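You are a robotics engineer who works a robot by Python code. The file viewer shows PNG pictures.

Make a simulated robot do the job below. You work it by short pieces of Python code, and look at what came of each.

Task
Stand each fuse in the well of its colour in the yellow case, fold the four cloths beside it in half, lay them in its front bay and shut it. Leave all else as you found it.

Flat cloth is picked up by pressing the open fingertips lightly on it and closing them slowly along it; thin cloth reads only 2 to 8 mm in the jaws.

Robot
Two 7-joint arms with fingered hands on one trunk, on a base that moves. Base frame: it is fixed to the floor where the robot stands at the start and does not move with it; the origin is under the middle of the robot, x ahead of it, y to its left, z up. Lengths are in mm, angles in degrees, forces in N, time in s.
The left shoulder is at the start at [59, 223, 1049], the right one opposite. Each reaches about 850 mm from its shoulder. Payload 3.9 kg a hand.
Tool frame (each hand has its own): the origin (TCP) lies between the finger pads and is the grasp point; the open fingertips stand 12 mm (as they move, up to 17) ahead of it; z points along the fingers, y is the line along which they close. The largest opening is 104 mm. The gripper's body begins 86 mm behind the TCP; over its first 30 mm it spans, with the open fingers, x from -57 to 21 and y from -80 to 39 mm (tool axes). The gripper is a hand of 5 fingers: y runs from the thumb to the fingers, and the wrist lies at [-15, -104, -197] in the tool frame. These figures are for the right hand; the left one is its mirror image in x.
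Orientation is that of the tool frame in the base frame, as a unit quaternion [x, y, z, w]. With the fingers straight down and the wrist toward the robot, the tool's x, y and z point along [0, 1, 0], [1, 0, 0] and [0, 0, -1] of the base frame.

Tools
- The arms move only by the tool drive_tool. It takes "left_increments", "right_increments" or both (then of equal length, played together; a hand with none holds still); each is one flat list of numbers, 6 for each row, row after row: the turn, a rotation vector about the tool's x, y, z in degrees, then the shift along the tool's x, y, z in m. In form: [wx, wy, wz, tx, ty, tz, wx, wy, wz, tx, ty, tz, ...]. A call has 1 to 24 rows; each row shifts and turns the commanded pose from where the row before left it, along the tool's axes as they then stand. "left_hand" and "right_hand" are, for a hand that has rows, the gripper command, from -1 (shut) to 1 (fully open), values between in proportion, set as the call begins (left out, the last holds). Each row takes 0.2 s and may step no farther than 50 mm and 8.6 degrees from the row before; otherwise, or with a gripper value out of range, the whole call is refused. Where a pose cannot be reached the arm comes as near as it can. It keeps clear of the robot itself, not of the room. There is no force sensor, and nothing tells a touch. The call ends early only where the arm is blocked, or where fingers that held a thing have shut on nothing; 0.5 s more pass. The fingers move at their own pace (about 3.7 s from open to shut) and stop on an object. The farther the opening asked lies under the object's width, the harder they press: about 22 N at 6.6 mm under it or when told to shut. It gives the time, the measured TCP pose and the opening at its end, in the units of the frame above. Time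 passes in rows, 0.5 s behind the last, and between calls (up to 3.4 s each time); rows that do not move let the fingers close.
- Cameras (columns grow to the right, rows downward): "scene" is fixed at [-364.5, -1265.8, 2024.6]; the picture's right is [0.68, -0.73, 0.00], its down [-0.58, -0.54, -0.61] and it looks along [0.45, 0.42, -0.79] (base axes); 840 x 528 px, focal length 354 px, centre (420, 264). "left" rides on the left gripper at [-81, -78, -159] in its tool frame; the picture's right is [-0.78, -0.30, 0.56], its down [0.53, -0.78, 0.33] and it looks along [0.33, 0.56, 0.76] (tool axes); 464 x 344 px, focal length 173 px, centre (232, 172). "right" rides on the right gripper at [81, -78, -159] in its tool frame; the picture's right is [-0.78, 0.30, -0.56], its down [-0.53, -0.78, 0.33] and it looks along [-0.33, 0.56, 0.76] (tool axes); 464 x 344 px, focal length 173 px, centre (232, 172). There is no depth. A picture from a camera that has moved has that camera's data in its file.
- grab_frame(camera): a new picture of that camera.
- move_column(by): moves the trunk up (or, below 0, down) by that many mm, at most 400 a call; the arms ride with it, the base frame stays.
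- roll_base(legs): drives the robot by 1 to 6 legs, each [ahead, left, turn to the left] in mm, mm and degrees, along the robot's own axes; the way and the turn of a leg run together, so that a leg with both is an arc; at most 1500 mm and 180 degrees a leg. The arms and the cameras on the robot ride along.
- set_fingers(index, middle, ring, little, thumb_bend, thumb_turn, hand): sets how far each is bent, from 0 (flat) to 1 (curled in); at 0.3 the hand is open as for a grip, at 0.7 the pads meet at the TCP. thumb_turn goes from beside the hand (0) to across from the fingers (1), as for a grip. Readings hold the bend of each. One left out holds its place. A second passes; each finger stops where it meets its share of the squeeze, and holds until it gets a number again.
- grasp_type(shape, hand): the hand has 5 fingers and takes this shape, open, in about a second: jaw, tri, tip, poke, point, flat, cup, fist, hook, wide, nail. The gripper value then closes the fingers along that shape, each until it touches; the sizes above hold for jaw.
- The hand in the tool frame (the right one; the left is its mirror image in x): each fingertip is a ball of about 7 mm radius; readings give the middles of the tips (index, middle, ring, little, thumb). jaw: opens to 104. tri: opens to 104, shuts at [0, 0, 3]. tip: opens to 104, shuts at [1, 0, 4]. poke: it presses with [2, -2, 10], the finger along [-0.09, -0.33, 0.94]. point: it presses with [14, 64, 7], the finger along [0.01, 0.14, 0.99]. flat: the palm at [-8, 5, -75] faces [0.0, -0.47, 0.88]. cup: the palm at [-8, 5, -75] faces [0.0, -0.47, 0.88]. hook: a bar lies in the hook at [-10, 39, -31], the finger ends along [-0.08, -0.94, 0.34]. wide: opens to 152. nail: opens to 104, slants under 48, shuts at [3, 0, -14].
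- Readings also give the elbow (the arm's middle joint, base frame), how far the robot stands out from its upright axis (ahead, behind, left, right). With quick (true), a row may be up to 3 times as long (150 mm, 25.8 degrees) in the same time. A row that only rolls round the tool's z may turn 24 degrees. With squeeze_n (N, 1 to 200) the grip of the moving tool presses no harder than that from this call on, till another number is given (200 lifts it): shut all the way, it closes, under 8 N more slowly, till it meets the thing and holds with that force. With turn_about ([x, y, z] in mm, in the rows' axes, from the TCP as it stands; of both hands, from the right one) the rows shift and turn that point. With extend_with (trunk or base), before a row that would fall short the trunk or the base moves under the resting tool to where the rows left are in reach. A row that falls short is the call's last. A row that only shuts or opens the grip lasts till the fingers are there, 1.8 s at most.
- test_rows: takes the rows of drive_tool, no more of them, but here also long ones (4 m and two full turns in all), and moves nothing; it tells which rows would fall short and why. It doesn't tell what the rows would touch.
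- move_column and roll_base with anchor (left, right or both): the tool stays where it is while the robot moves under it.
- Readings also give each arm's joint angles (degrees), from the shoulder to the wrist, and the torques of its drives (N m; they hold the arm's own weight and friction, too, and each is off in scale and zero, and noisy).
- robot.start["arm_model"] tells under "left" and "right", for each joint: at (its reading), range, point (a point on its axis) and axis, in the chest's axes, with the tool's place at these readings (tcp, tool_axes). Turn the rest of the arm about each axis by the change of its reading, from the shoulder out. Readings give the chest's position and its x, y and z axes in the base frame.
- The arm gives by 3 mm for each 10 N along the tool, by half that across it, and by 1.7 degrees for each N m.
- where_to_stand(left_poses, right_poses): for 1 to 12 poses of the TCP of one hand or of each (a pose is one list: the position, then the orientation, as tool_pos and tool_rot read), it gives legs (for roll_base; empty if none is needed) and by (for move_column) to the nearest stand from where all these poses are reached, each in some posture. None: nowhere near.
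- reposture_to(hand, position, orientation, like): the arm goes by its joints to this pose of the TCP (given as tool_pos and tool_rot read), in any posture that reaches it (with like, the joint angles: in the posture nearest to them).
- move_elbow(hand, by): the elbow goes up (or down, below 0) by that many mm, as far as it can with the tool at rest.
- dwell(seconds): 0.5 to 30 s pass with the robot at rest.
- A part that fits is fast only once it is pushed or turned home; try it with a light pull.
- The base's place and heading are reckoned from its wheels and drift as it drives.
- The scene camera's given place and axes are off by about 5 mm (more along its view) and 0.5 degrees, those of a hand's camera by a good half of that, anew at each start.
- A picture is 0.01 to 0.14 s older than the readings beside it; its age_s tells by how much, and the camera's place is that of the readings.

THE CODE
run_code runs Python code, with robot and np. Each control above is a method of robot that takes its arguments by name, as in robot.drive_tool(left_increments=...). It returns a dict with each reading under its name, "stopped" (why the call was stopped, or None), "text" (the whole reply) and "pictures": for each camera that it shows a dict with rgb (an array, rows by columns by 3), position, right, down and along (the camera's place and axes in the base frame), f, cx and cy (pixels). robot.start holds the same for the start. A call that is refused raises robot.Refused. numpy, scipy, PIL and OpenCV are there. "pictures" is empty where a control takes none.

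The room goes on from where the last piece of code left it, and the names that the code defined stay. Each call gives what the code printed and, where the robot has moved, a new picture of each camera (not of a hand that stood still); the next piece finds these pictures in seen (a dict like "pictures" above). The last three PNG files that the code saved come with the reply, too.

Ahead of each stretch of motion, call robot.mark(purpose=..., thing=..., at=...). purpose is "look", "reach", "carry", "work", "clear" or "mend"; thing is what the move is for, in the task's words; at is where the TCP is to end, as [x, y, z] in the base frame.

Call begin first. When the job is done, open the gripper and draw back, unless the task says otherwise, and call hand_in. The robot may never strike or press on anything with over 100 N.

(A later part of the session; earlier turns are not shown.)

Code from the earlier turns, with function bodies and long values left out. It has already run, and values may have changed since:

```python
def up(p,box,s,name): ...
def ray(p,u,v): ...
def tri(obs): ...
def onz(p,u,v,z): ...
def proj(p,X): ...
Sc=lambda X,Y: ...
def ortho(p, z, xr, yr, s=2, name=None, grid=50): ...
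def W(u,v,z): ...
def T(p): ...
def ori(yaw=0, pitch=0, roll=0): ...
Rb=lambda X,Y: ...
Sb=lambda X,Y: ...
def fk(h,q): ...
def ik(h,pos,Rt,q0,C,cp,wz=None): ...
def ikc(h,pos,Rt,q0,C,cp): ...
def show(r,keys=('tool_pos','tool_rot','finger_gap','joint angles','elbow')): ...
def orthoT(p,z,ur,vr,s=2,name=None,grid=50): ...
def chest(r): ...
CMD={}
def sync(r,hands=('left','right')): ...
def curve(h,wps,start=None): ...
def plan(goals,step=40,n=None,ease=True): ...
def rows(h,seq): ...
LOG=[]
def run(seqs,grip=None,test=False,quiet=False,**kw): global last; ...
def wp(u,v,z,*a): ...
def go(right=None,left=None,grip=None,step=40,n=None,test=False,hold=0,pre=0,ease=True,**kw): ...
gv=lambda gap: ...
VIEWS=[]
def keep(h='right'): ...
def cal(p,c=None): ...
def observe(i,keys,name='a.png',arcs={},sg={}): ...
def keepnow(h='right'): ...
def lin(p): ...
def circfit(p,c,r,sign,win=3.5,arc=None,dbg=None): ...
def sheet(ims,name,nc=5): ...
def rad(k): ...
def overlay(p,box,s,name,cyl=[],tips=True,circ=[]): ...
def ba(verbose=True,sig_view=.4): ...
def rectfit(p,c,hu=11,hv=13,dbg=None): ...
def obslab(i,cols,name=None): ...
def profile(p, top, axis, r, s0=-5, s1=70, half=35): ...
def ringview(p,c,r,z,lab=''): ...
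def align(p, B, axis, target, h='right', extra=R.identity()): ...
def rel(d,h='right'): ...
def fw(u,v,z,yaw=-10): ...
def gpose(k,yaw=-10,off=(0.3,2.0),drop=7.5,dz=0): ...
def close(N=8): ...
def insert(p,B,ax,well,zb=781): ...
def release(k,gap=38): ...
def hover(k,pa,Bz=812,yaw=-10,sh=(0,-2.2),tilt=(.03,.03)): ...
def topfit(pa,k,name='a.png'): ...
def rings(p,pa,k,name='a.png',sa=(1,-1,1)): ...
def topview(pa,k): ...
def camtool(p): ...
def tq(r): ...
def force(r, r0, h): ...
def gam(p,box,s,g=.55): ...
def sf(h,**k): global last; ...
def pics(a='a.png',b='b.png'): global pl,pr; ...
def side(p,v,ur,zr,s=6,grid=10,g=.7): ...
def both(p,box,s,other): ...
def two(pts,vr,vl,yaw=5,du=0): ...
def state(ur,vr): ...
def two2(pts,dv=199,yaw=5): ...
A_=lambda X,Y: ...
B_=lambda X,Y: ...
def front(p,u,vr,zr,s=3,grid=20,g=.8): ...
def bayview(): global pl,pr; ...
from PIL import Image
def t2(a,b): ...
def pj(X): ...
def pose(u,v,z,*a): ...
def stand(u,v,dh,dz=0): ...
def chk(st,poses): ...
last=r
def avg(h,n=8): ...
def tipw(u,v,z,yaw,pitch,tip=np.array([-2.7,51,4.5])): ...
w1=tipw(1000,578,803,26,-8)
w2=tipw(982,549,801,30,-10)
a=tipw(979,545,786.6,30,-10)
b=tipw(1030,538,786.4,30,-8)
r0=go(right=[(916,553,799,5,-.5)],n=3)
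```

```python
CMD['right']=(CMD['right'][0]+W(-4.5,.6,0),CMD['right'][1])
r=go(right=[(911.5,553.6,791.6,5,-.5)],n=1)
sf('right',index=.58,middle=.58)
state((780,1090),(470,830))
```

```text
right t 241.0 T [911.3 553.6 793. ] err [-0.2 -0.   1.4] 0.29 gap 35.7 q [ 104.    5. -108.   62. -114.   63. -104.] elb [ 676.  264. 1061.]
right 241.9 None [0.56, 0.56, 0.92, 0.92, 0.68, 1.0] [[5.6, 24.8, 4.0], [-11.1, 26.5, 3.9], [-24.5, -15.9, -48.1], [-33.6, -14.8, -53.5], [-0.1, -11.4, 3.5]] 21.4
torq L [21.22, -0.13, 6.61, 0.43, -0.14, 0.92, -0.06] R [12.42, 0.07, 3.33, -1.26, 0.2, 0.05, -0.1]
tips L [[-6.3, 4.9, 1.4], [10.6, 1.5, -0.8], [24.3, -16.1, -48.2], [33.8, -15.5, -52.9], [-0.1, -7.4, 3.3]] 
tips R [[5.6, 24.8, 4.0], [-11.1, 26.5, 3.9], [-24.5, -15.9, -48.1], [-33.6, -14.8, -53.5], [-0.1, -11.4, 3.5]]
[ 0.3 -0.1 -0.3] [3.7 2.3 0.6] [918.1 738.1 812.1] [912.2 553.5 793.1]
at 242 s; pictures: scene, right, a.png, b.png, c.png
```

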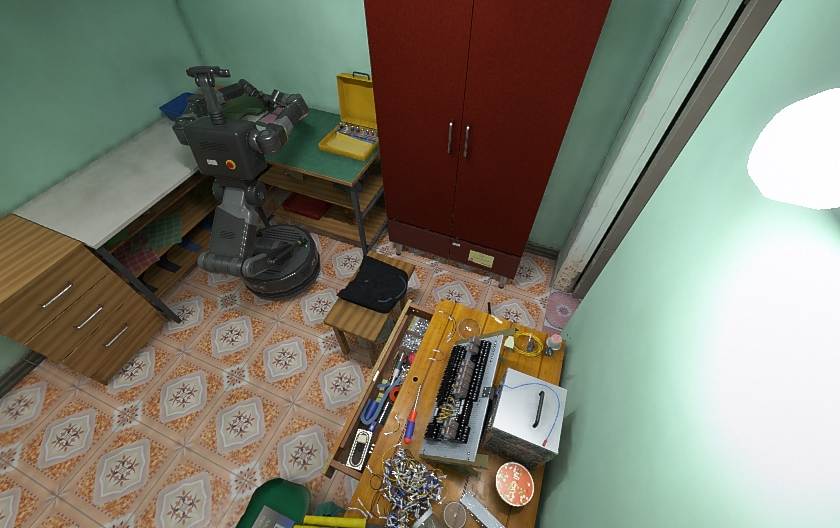

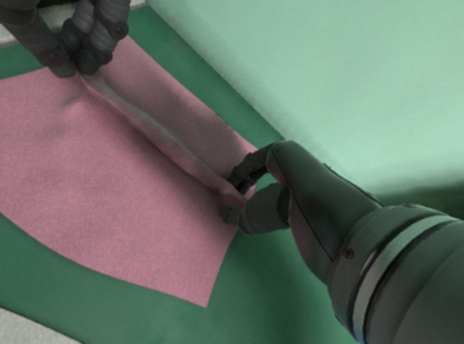

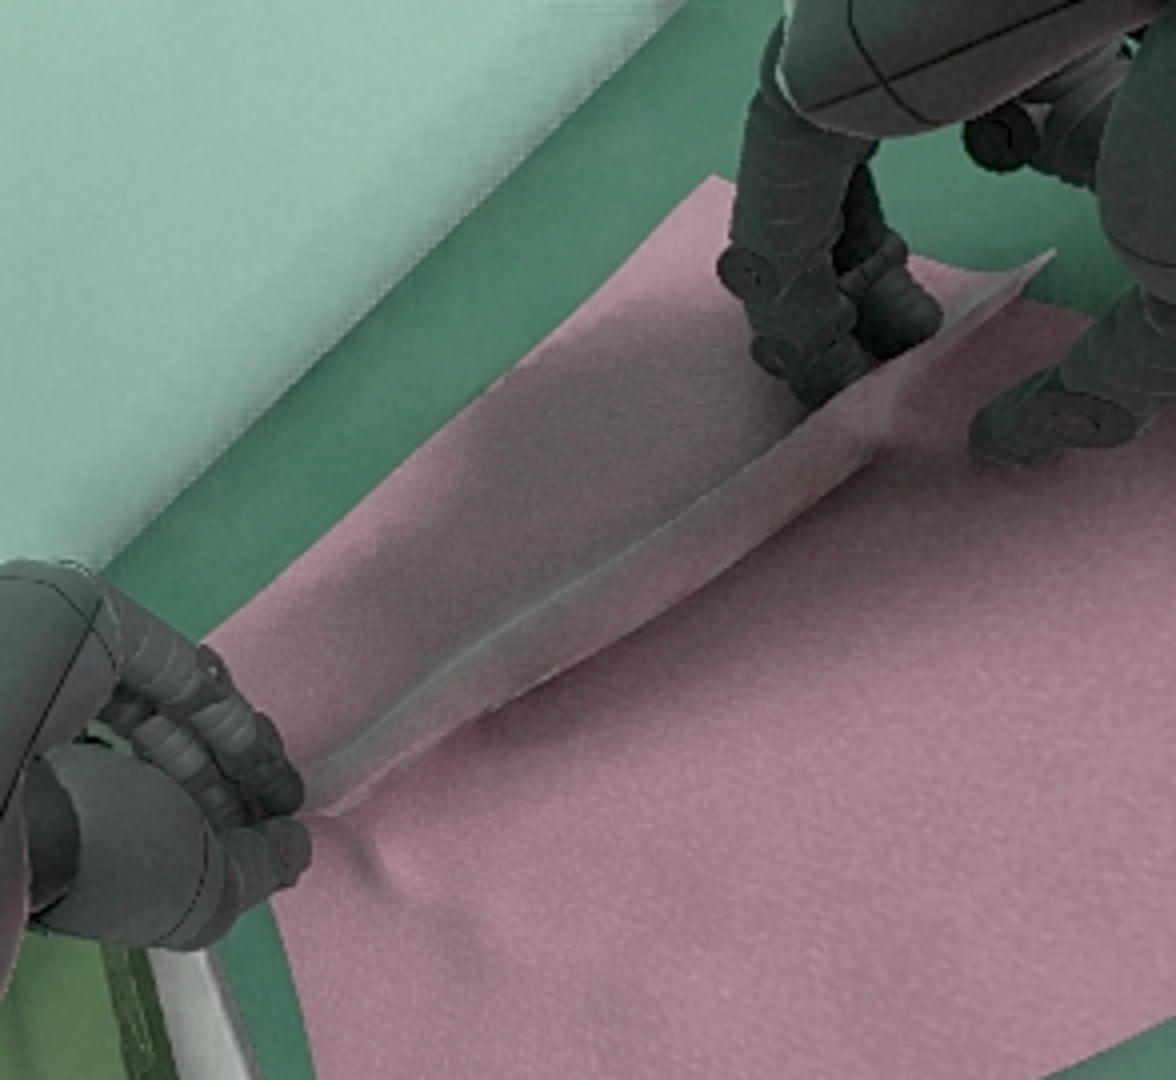

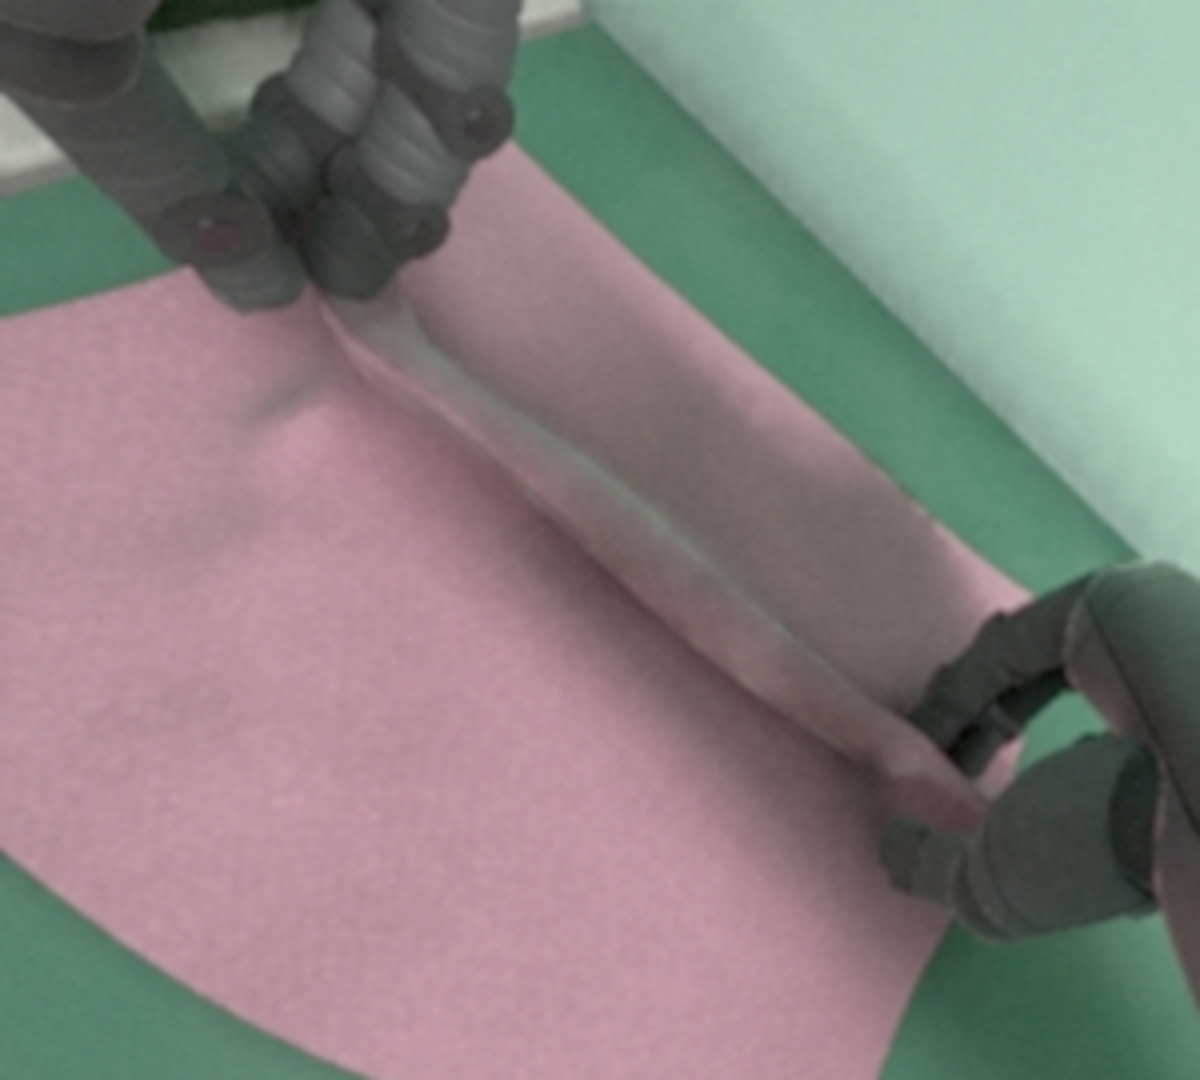

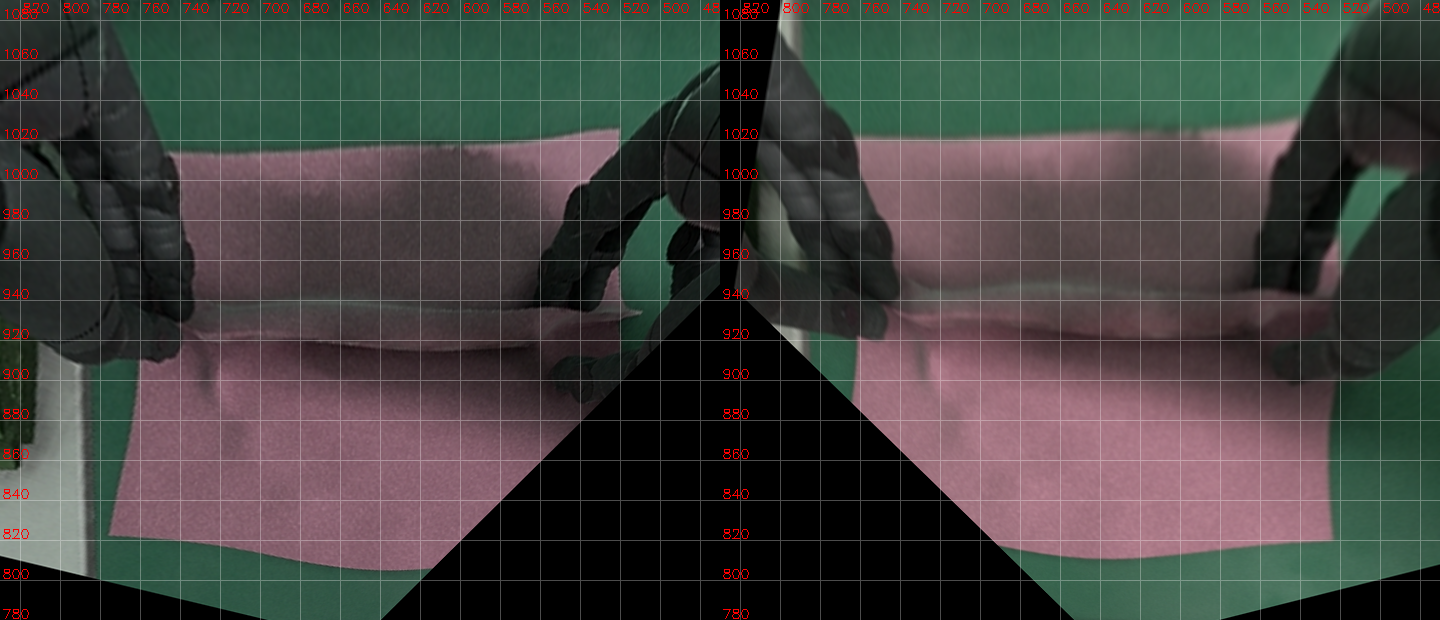

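```python
r=go(right=[(919,553.6,794.5,5,-.5)],n=2)
sf('right',index=.73,middle=.73,thumb_bend=.72)
state((780,1090),(470,830))
```

```text
right t 242.8 T [918.4 554.  793.6] err [-0.6  0.4 -0.9] 0.39 gap 20.1 q [ 104.    5. -108.   59. -113.   62. -106.] elb [ 675.  268. 1059.]
right 243.8 None [0.71, 0.72, 0.92, 0.92, 0.7, 1.0] [[5.9, 6.1, 2.2], [-10.3, 4.4, -0.1], [-24.5, -15.9, -48.1], [-33.6, -14.8, -53.5], [0.0, -8.0, 3.1]] 0.3
torq L [20.73, -0.81, 6.56, 0.29, -0.14, 0.89, -0.05] R [13.01, -0.47, 3.05, -2.05, -0.21, 0.0, -0.13]
tips L [[-6.3, 4.9, 1.4], [10.6, 1.5, -0.8], [24.3, -16.1, -48.2], [33.8, -15.5, -52.9], [-0.1, -7.4, 3.3]] 
tips R [[5.9, 6.1, 2.2], [-10.3, 4.4, -0.1], [-24.5, -15.9, -48.1], [-33.6, -14.8, -53.5], [0.0, -8.0, 3.1]]
[-1.4  0.5  0.9] [1.1 0.5 1.1] [918.2 738.3 812.1] [919.2 553.6 794.9]
at 244 s; pictures: scene, right, a.png, b.png, c.png
```

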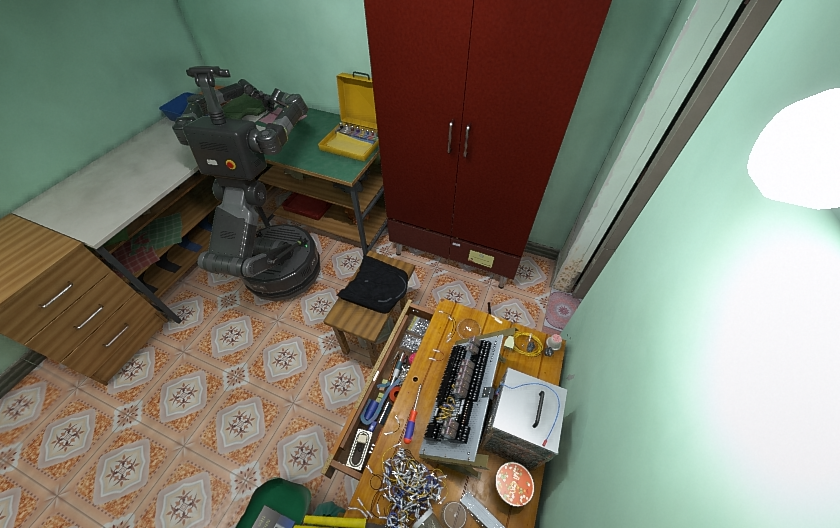

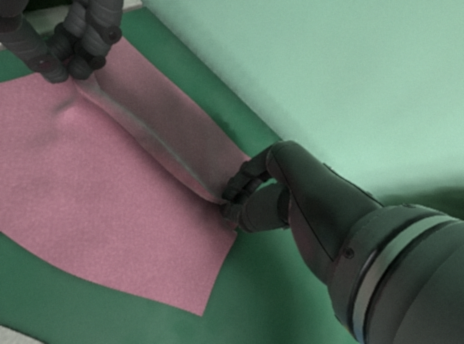

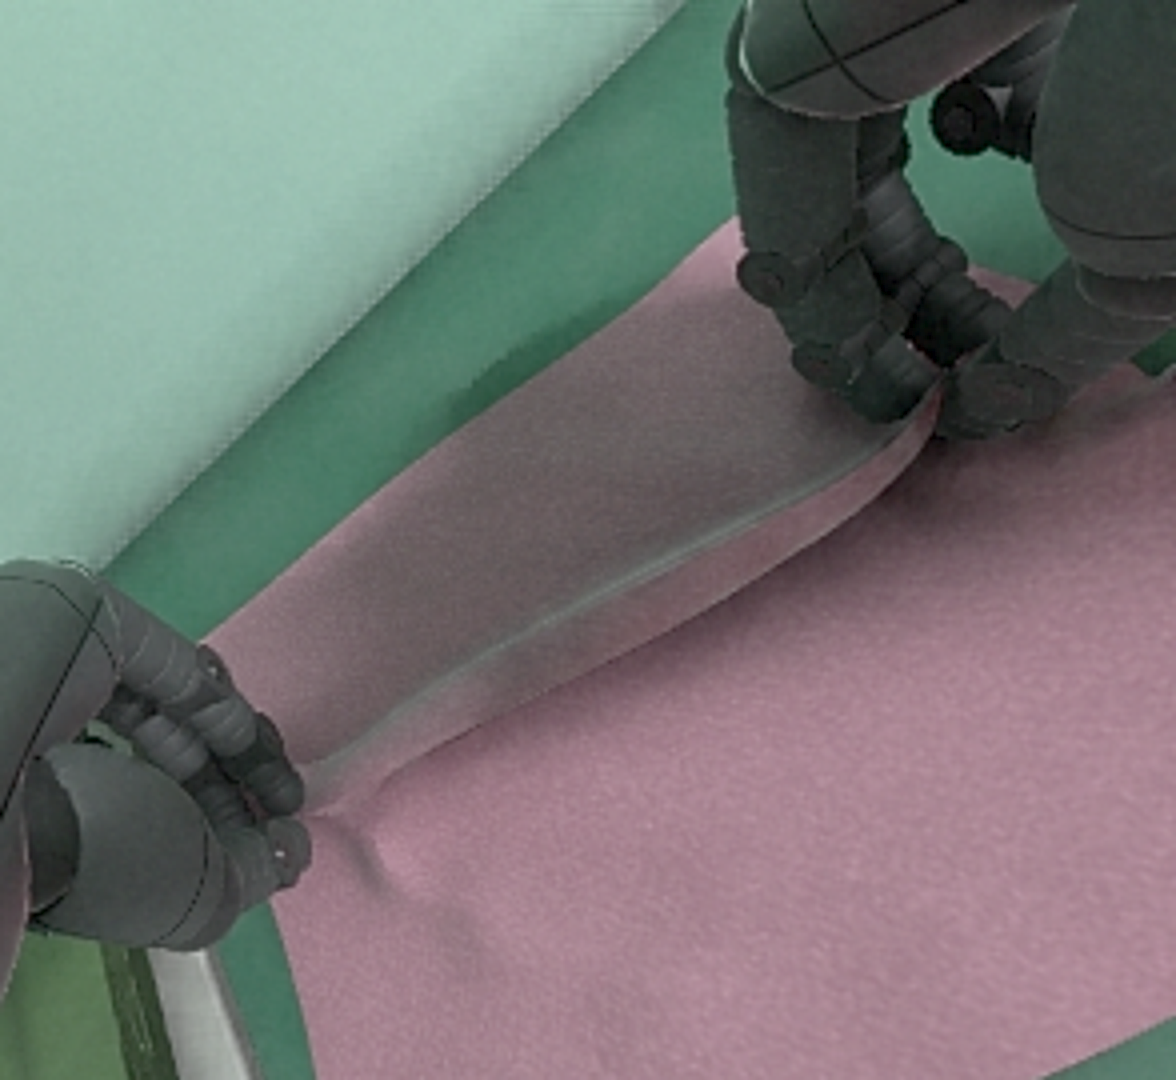

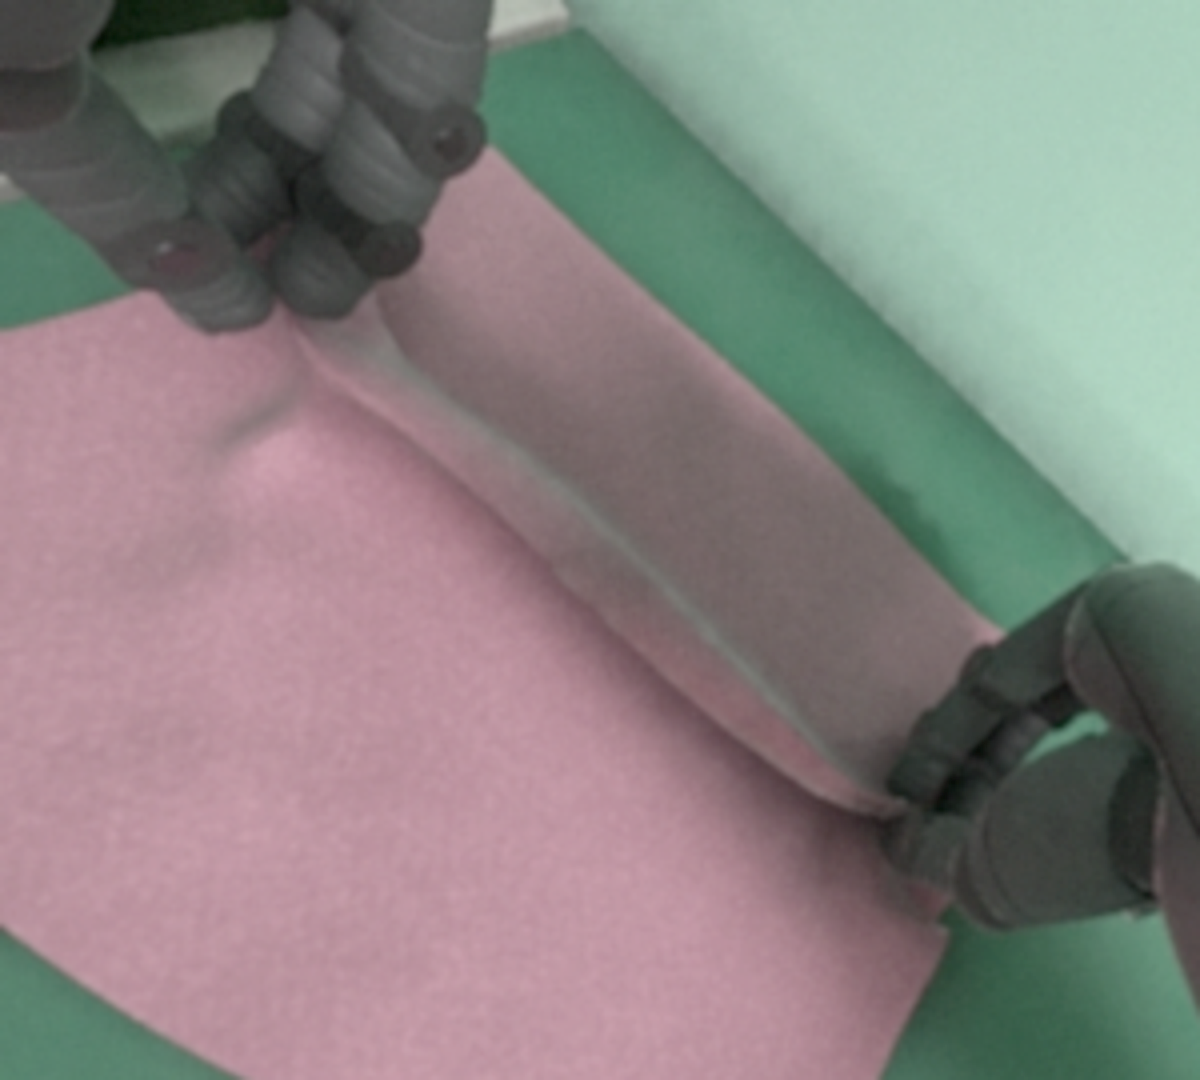

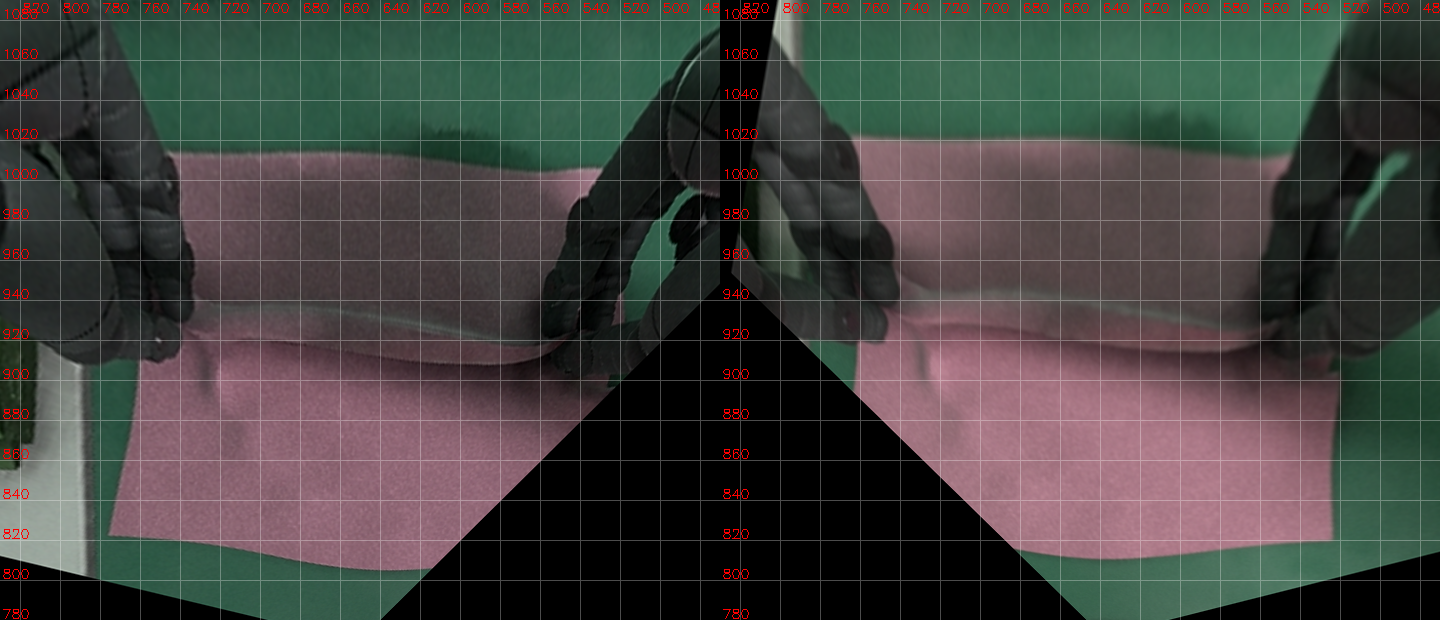

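```python
robot.mark(purpose='work',thing='pink cloth',at=W(880,530,950).tolist())
g=dict(right=[(917,549,825,5,0),(910,541,880,5,0),(880,528,950,5,0)],left=[(917,739,830,-5,0),(910,738,880,-5,0),(880,726,950,-5,0)])
go(**g,step=22,test=True)
go(**g,step=22)
pics()
```

```text
9 rows: every row is in reach
left fingertips at the last pose, as now bent (base frame): [[602.0, 968.0, 948.0], [594.0, 983.0, 951.0], [574.0, 992.0, 998.0], [572.0, 1002.0, 1003.0], [588.0, 971.0, 947.0]]
right fingertips at the last pose, as now bent (base frame): [[662.0, 793.0, 948.0], [666.0, 778.0, 950.0], [654.0, 757.0, 998.0], [659.0, 749.0, 1003.0], [651.0, 783.0, 947.0]]
left t 246.4 T [879.9 725.3 950.6] err [-0.1 -0.7  0.6] 0.17 gap 0.0 q [110.  32. -86.  69.  82. -66.  21.] elb [ 495.  852. 1092.]
right t 246.4 T [879.2 528.9 950.3] err [-0.8  0.9  0.3] 0.18 gap 0.0 q [ 120.   12. -101.   74. -105.   76. -108.] elb [ 664.  221. 1149.]
at 247 s; pictures: scene, right, left, a.png, b.png
```

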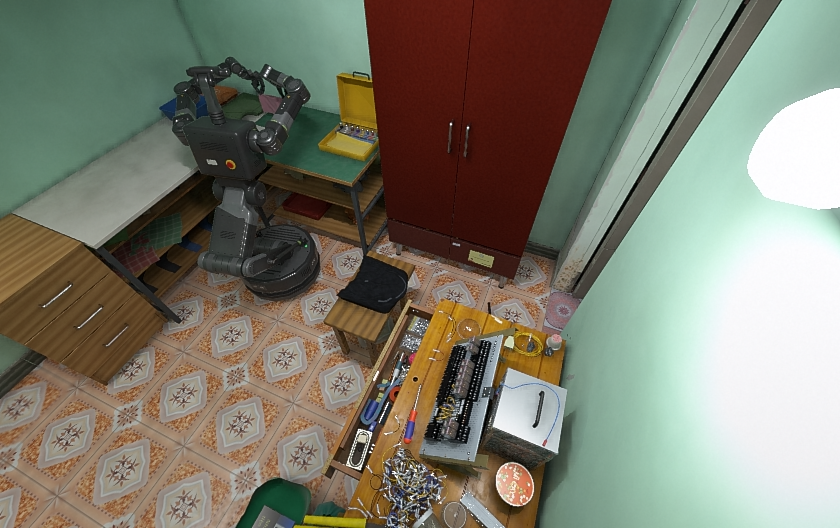

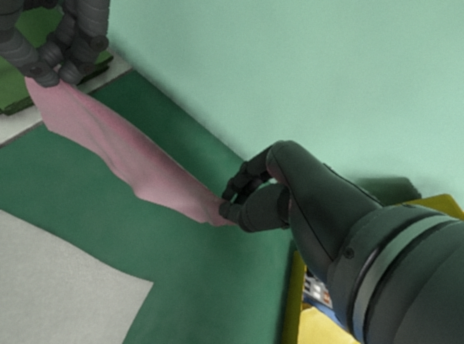

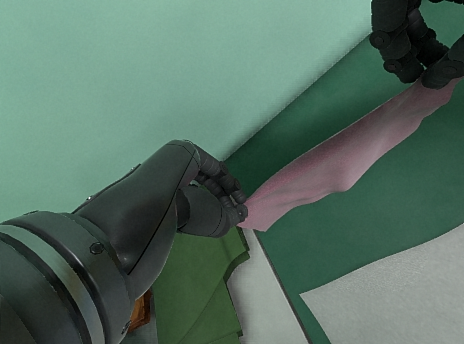

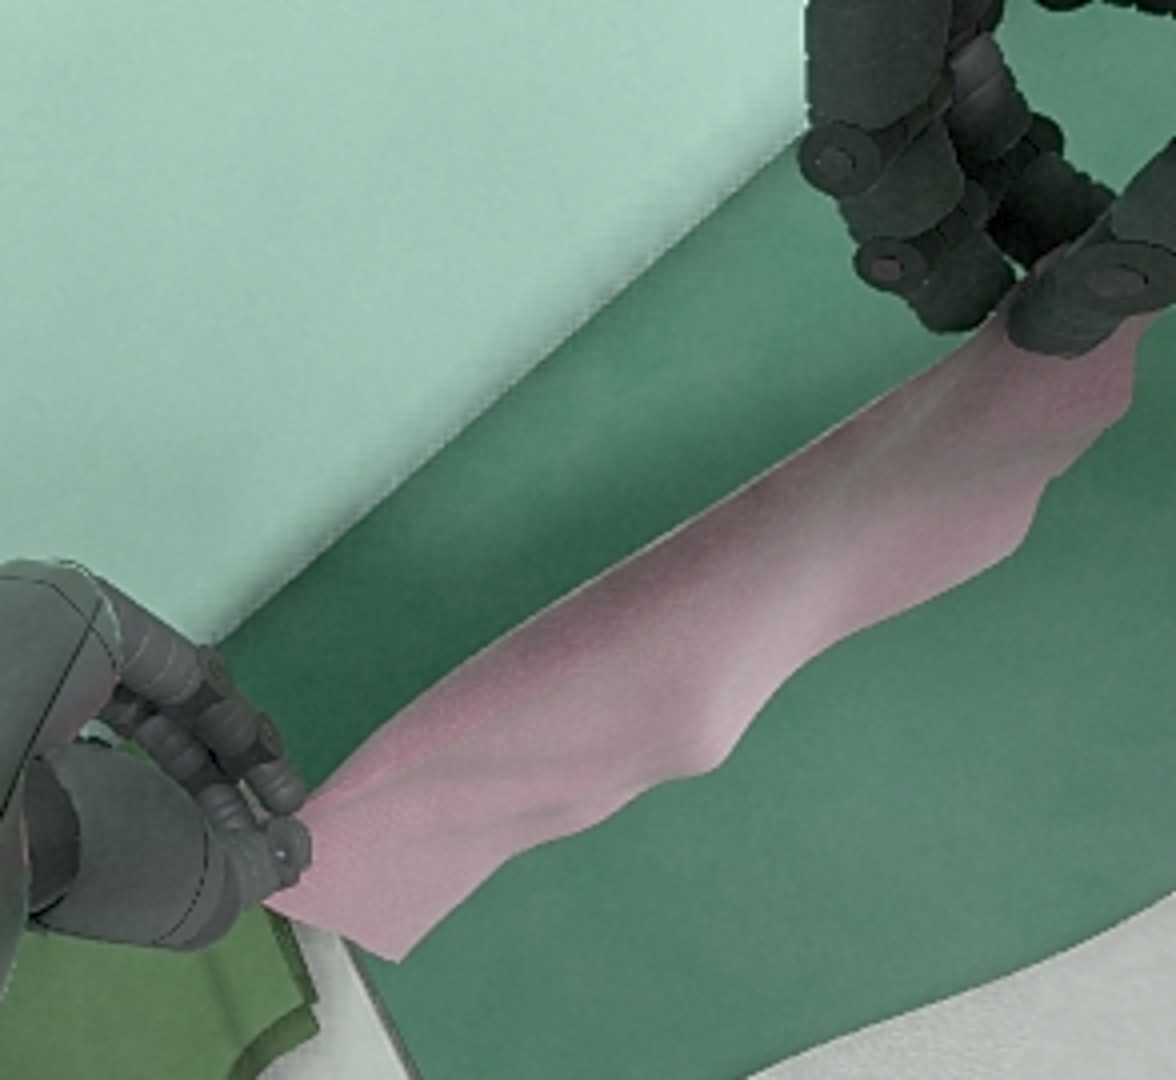

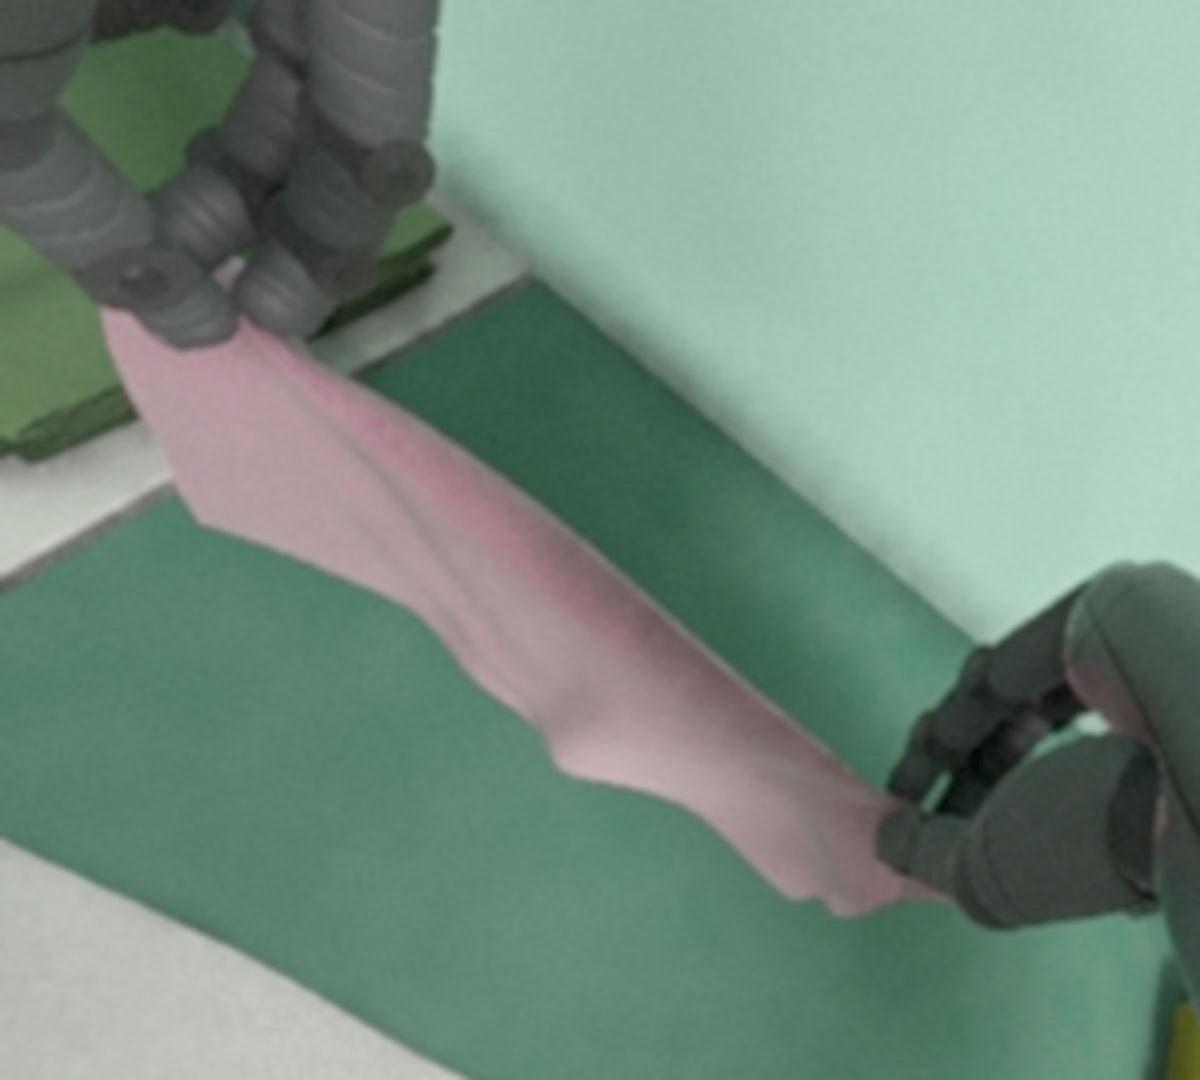

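```python
robot.mark(purpose='carry',thing='pink cloth',at=W(848,-33,818).tolist())
r=robot.roll_base(legs=[[-9,-70.5,-13.1]]);last=r;sync(r)
print(r['stopped'],r['robot x, y, heading'],T(np.array(r['robot x, y, heading'][:2]+[0])));show(r)
pl=keepnow('left');pr=keepnow('right')
g=dict(right=[(770,190,955,-1,0),(680,40,950,4,0),(662,-33,925,5,0)],left=[(790,388,956,-11,0),(680,239.5,951,-6,0),(660,167,926,-5,0)])
go(**g,test=True)
```

```text
None [121.8, 401.6, 18.6] [245.91233334 340.06605875   0.        ]
t 249.0 stopped None
left T [934.8 501.6 950.2] gap 0.0 q [109.4, 31.9, -86.5, 68.8, 81.6, -65.9, 21.1] elbow [ 590.  714. 1092.]
right T [889.5 311.3 949.8] gap 0.0 q [119.6, 12.2, -101.4, 73.8, -104.9, 75.8, -107.7] elbow [ 610.   62. 1149.]
13 rows: every row is in reach
left fingertips at the last pose, as now bent (base frame): [[576.0, 368.0, 923.0], [568.0, 383.0, 926.0], [548.0, 392.0, 973.0], [547.0, 402.0, 978.0], [562.0, 370.0, 922.0]]
right fingertips at the last pose, as now bent (base frame): [[639.0, 192.0, 923.0], [642.0, 176.0, 925.0], [632.0, 156.0, 973.0], [637.0, 148.0, 978.0], [628.0, 183.0, 922.0]]
at 250 s; pictures: scene, right, left
```

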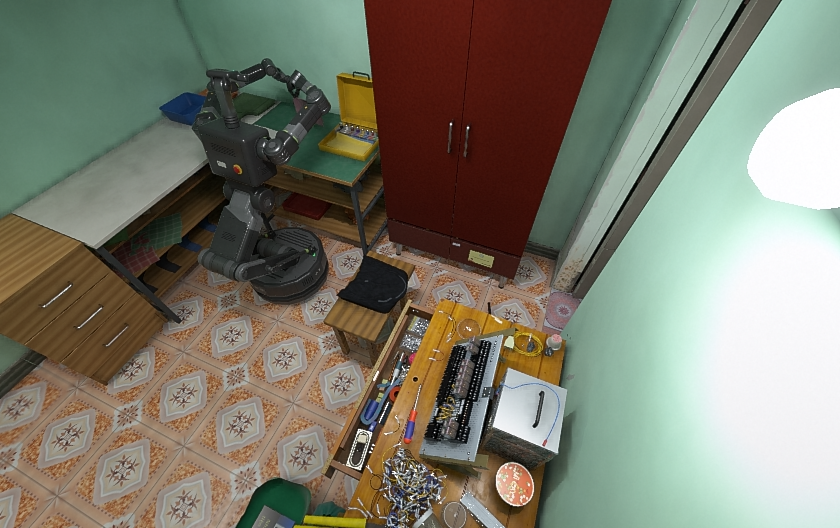

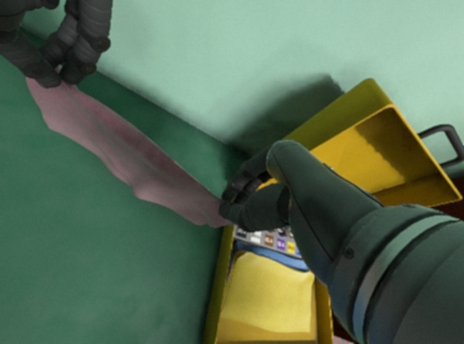

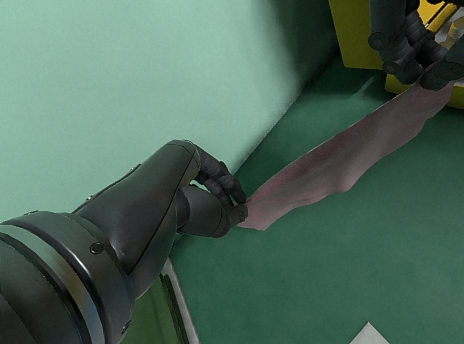

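```python
go(**g)
bayview()
sheet([orthoT(cal(pl),819,(690,1000),(-120,240),2,None,20),orthoT(cal(pr),815,(690,1000),(-120,240),2,None,20),orthoT(cal(VIEWS[75]),819,(690,1000),(-120,240),2,None,20),orthoT(cal(VIEWS[76]),815,(690,1000),(-120,240),2,None,20)],'c.png',2)
```

```text
left t 255.1 T [660.1 166.5 925.3] err [ 0.1 -0.5 -0.7] 0.17 gap 0.0 q [118.  -8. -90.  96.  70. -92. 100.] elb [ 611.  491. 1139.]
right t 255.1 T [661.8 -33.3 924.4] err [-0.2 -0.3 -0.6] 0.12 gap 0.0 q [ 127.   92.  -98.  128.  -99.   73. -147.] elb [ 314. -215. 1045.]
at 255 s; pictures: scene, right, left, a.png, b.png, c.png
```

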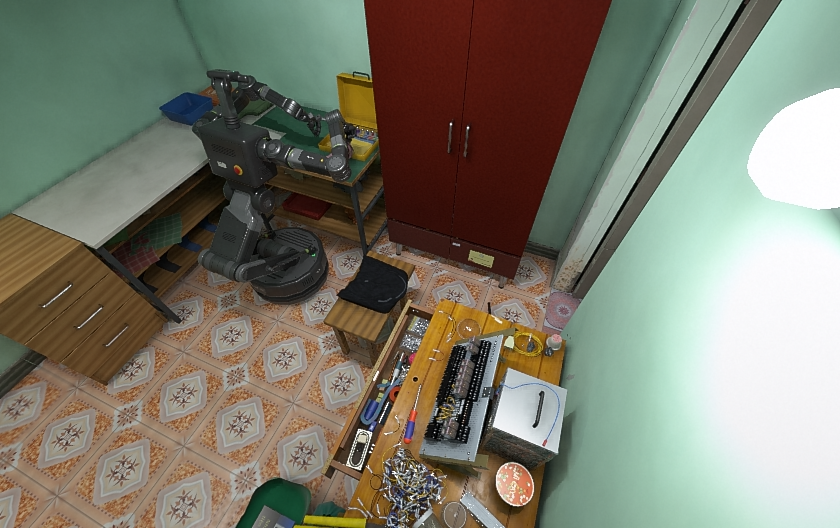

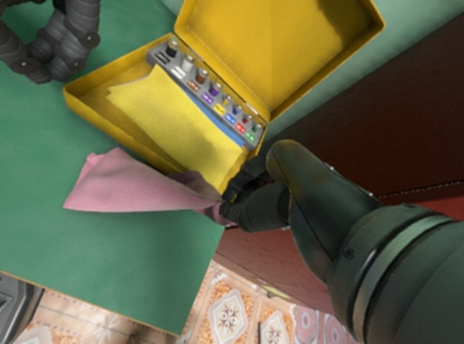

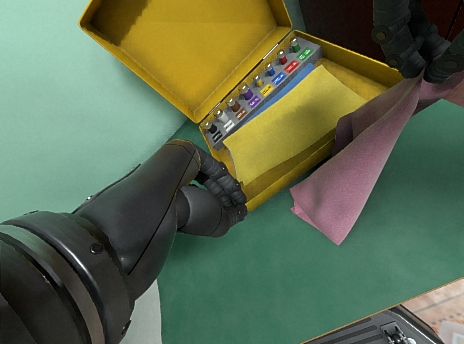

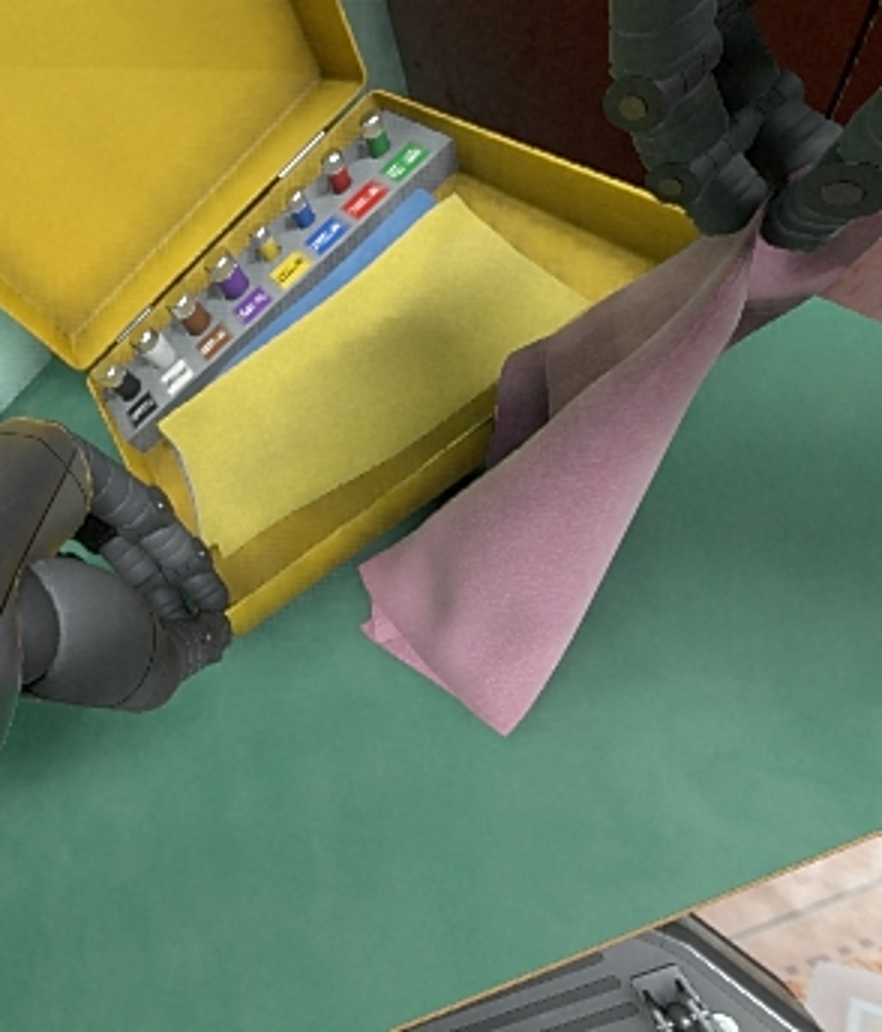

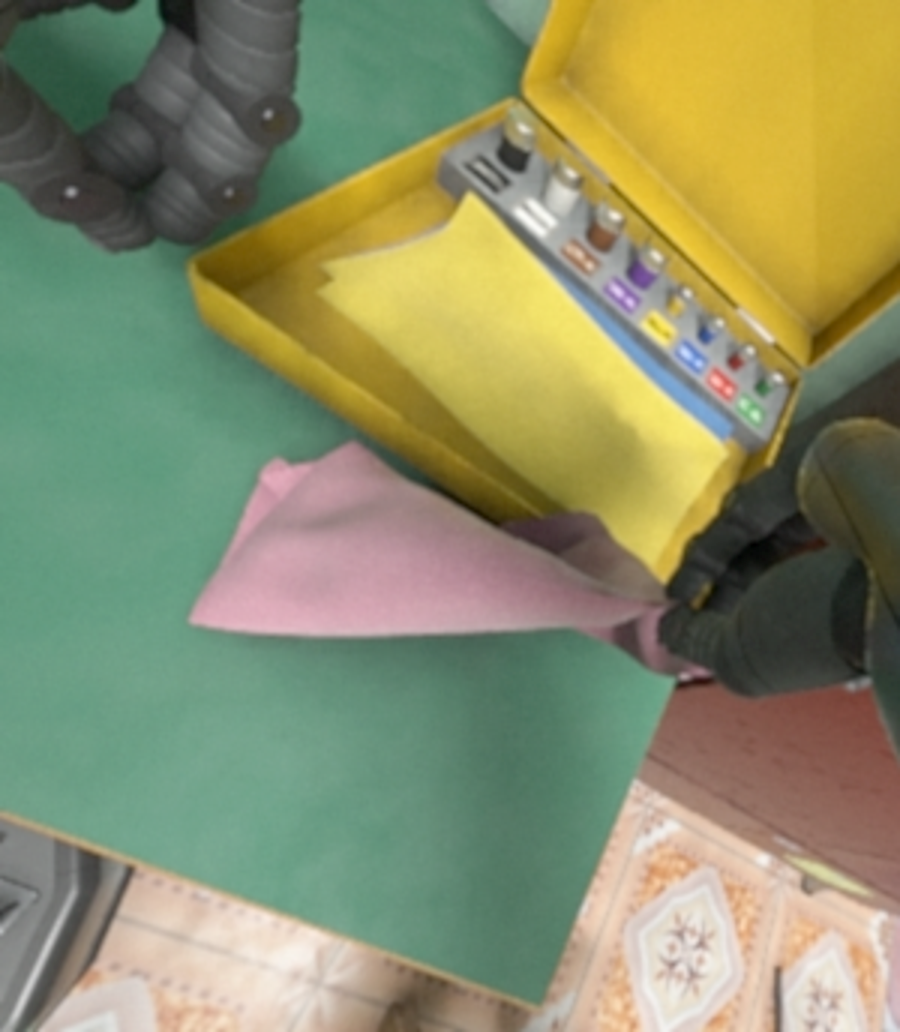

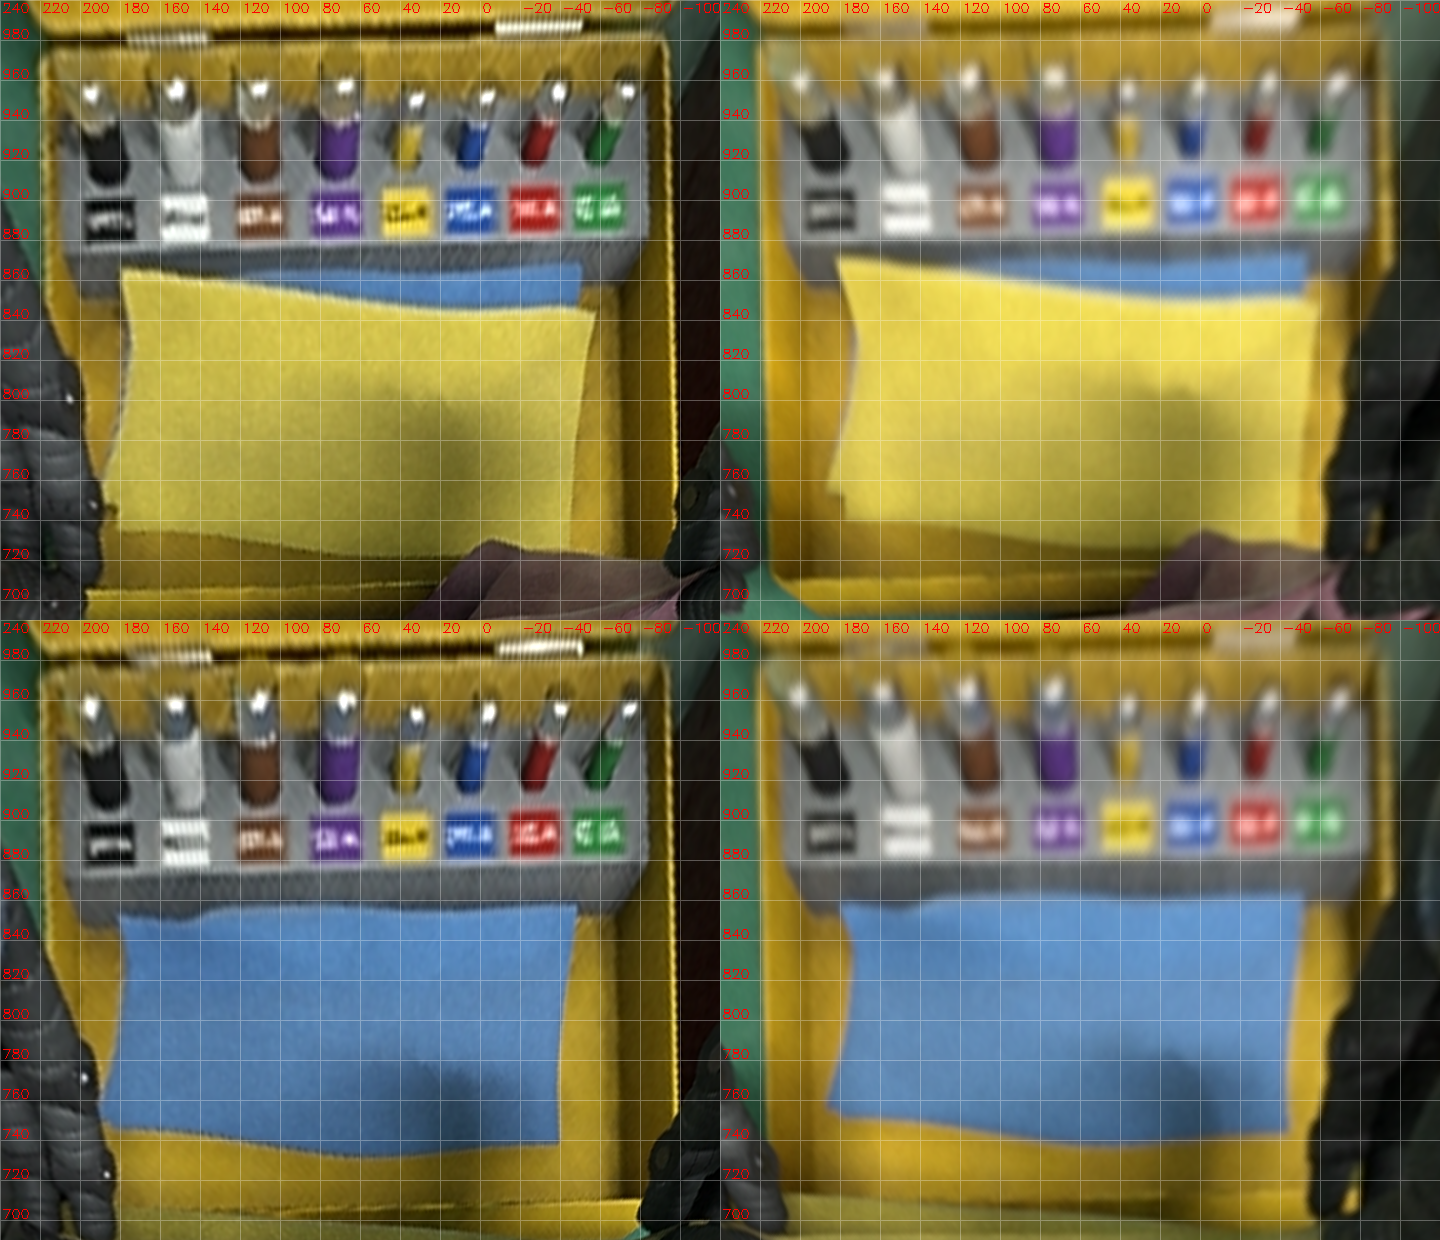

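```python
pl=avg('left');pr=avg('right')
L=cal(pl);Rr=cal(pr)
sheet([orthoT(L,781,(540,760),(-110,230),2.2,None,20),orthoT(Rr,777,(540,760),(-110,230),2.2,None,20)],'c.png',2)
Image.fromarray(gam(pl,(275,55,464,260),6,.7)).save('a.png');Image.fromarray(gam(pr,(55,130,250,240),7,.7)).save('b.png')
print('corner',t2((170+508/3,735/3),(191/3,622/3)))
print('top',t2((170+360/3,570/3),(355/3,442/3)))
print('nub',t2((170+362/3,628/3),(275/3,458/3)))
print('farbulge',t2((170+510/3,355/3),(595/3,513/3)))
print(last['left_fingertips'],last['right_fingertips']);print(LOG[-1]['text'][:300])
ims=[robot.grab_frame(camera='scene')['pictures']['scene'] for _ in range(8)]
```

```text
corner (array([590.6, 109.7, 785.1]), [2.5, 2.5])
top (array([697. , 121.7, 783. ]), [2.6, 2.6])
nub (array([667.5, 139.6, 782.8]), [2.0, 2.0])
farbulge (array([716.7,   3.9, 844. ]), [1.4, 1.4])
[[-6.6, 3.7, 1.3], [10.6, 1.5, -0.8], [24.3, -16.1, -48.2], [33.8, -15.5, -52.9], [-0.3, -6.8, 2.8]] [[5.7, 5.4, 0.3], [-9.7, 2.0, 0.2], [-24.5, -15.9, -48.1], [-33.6, -14.8, -53.5], [1.2, -9.0, 3.0]]
t: 255.1
left_tool_pos: [569.9, 372.3, 925.3]
left_tool_rot: [0.616, 0.788, 0.001, 0.001]
left_finger_gap: 0.0
left_shape: fingers
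left_bend: [0.72, 0.73, 0.92, 0.92, 0.71, 1.0]
left_fingertips: [[-6.6, 3.7, 1.3], [10.6, 1.5, -0.8], [24.3, -16.1, -48.2], [33.8, -15.5, -52.9], [-0.3, -6.8, 2.8]]
left
at 255 s; pictures: c.png, a.png, b.png
```

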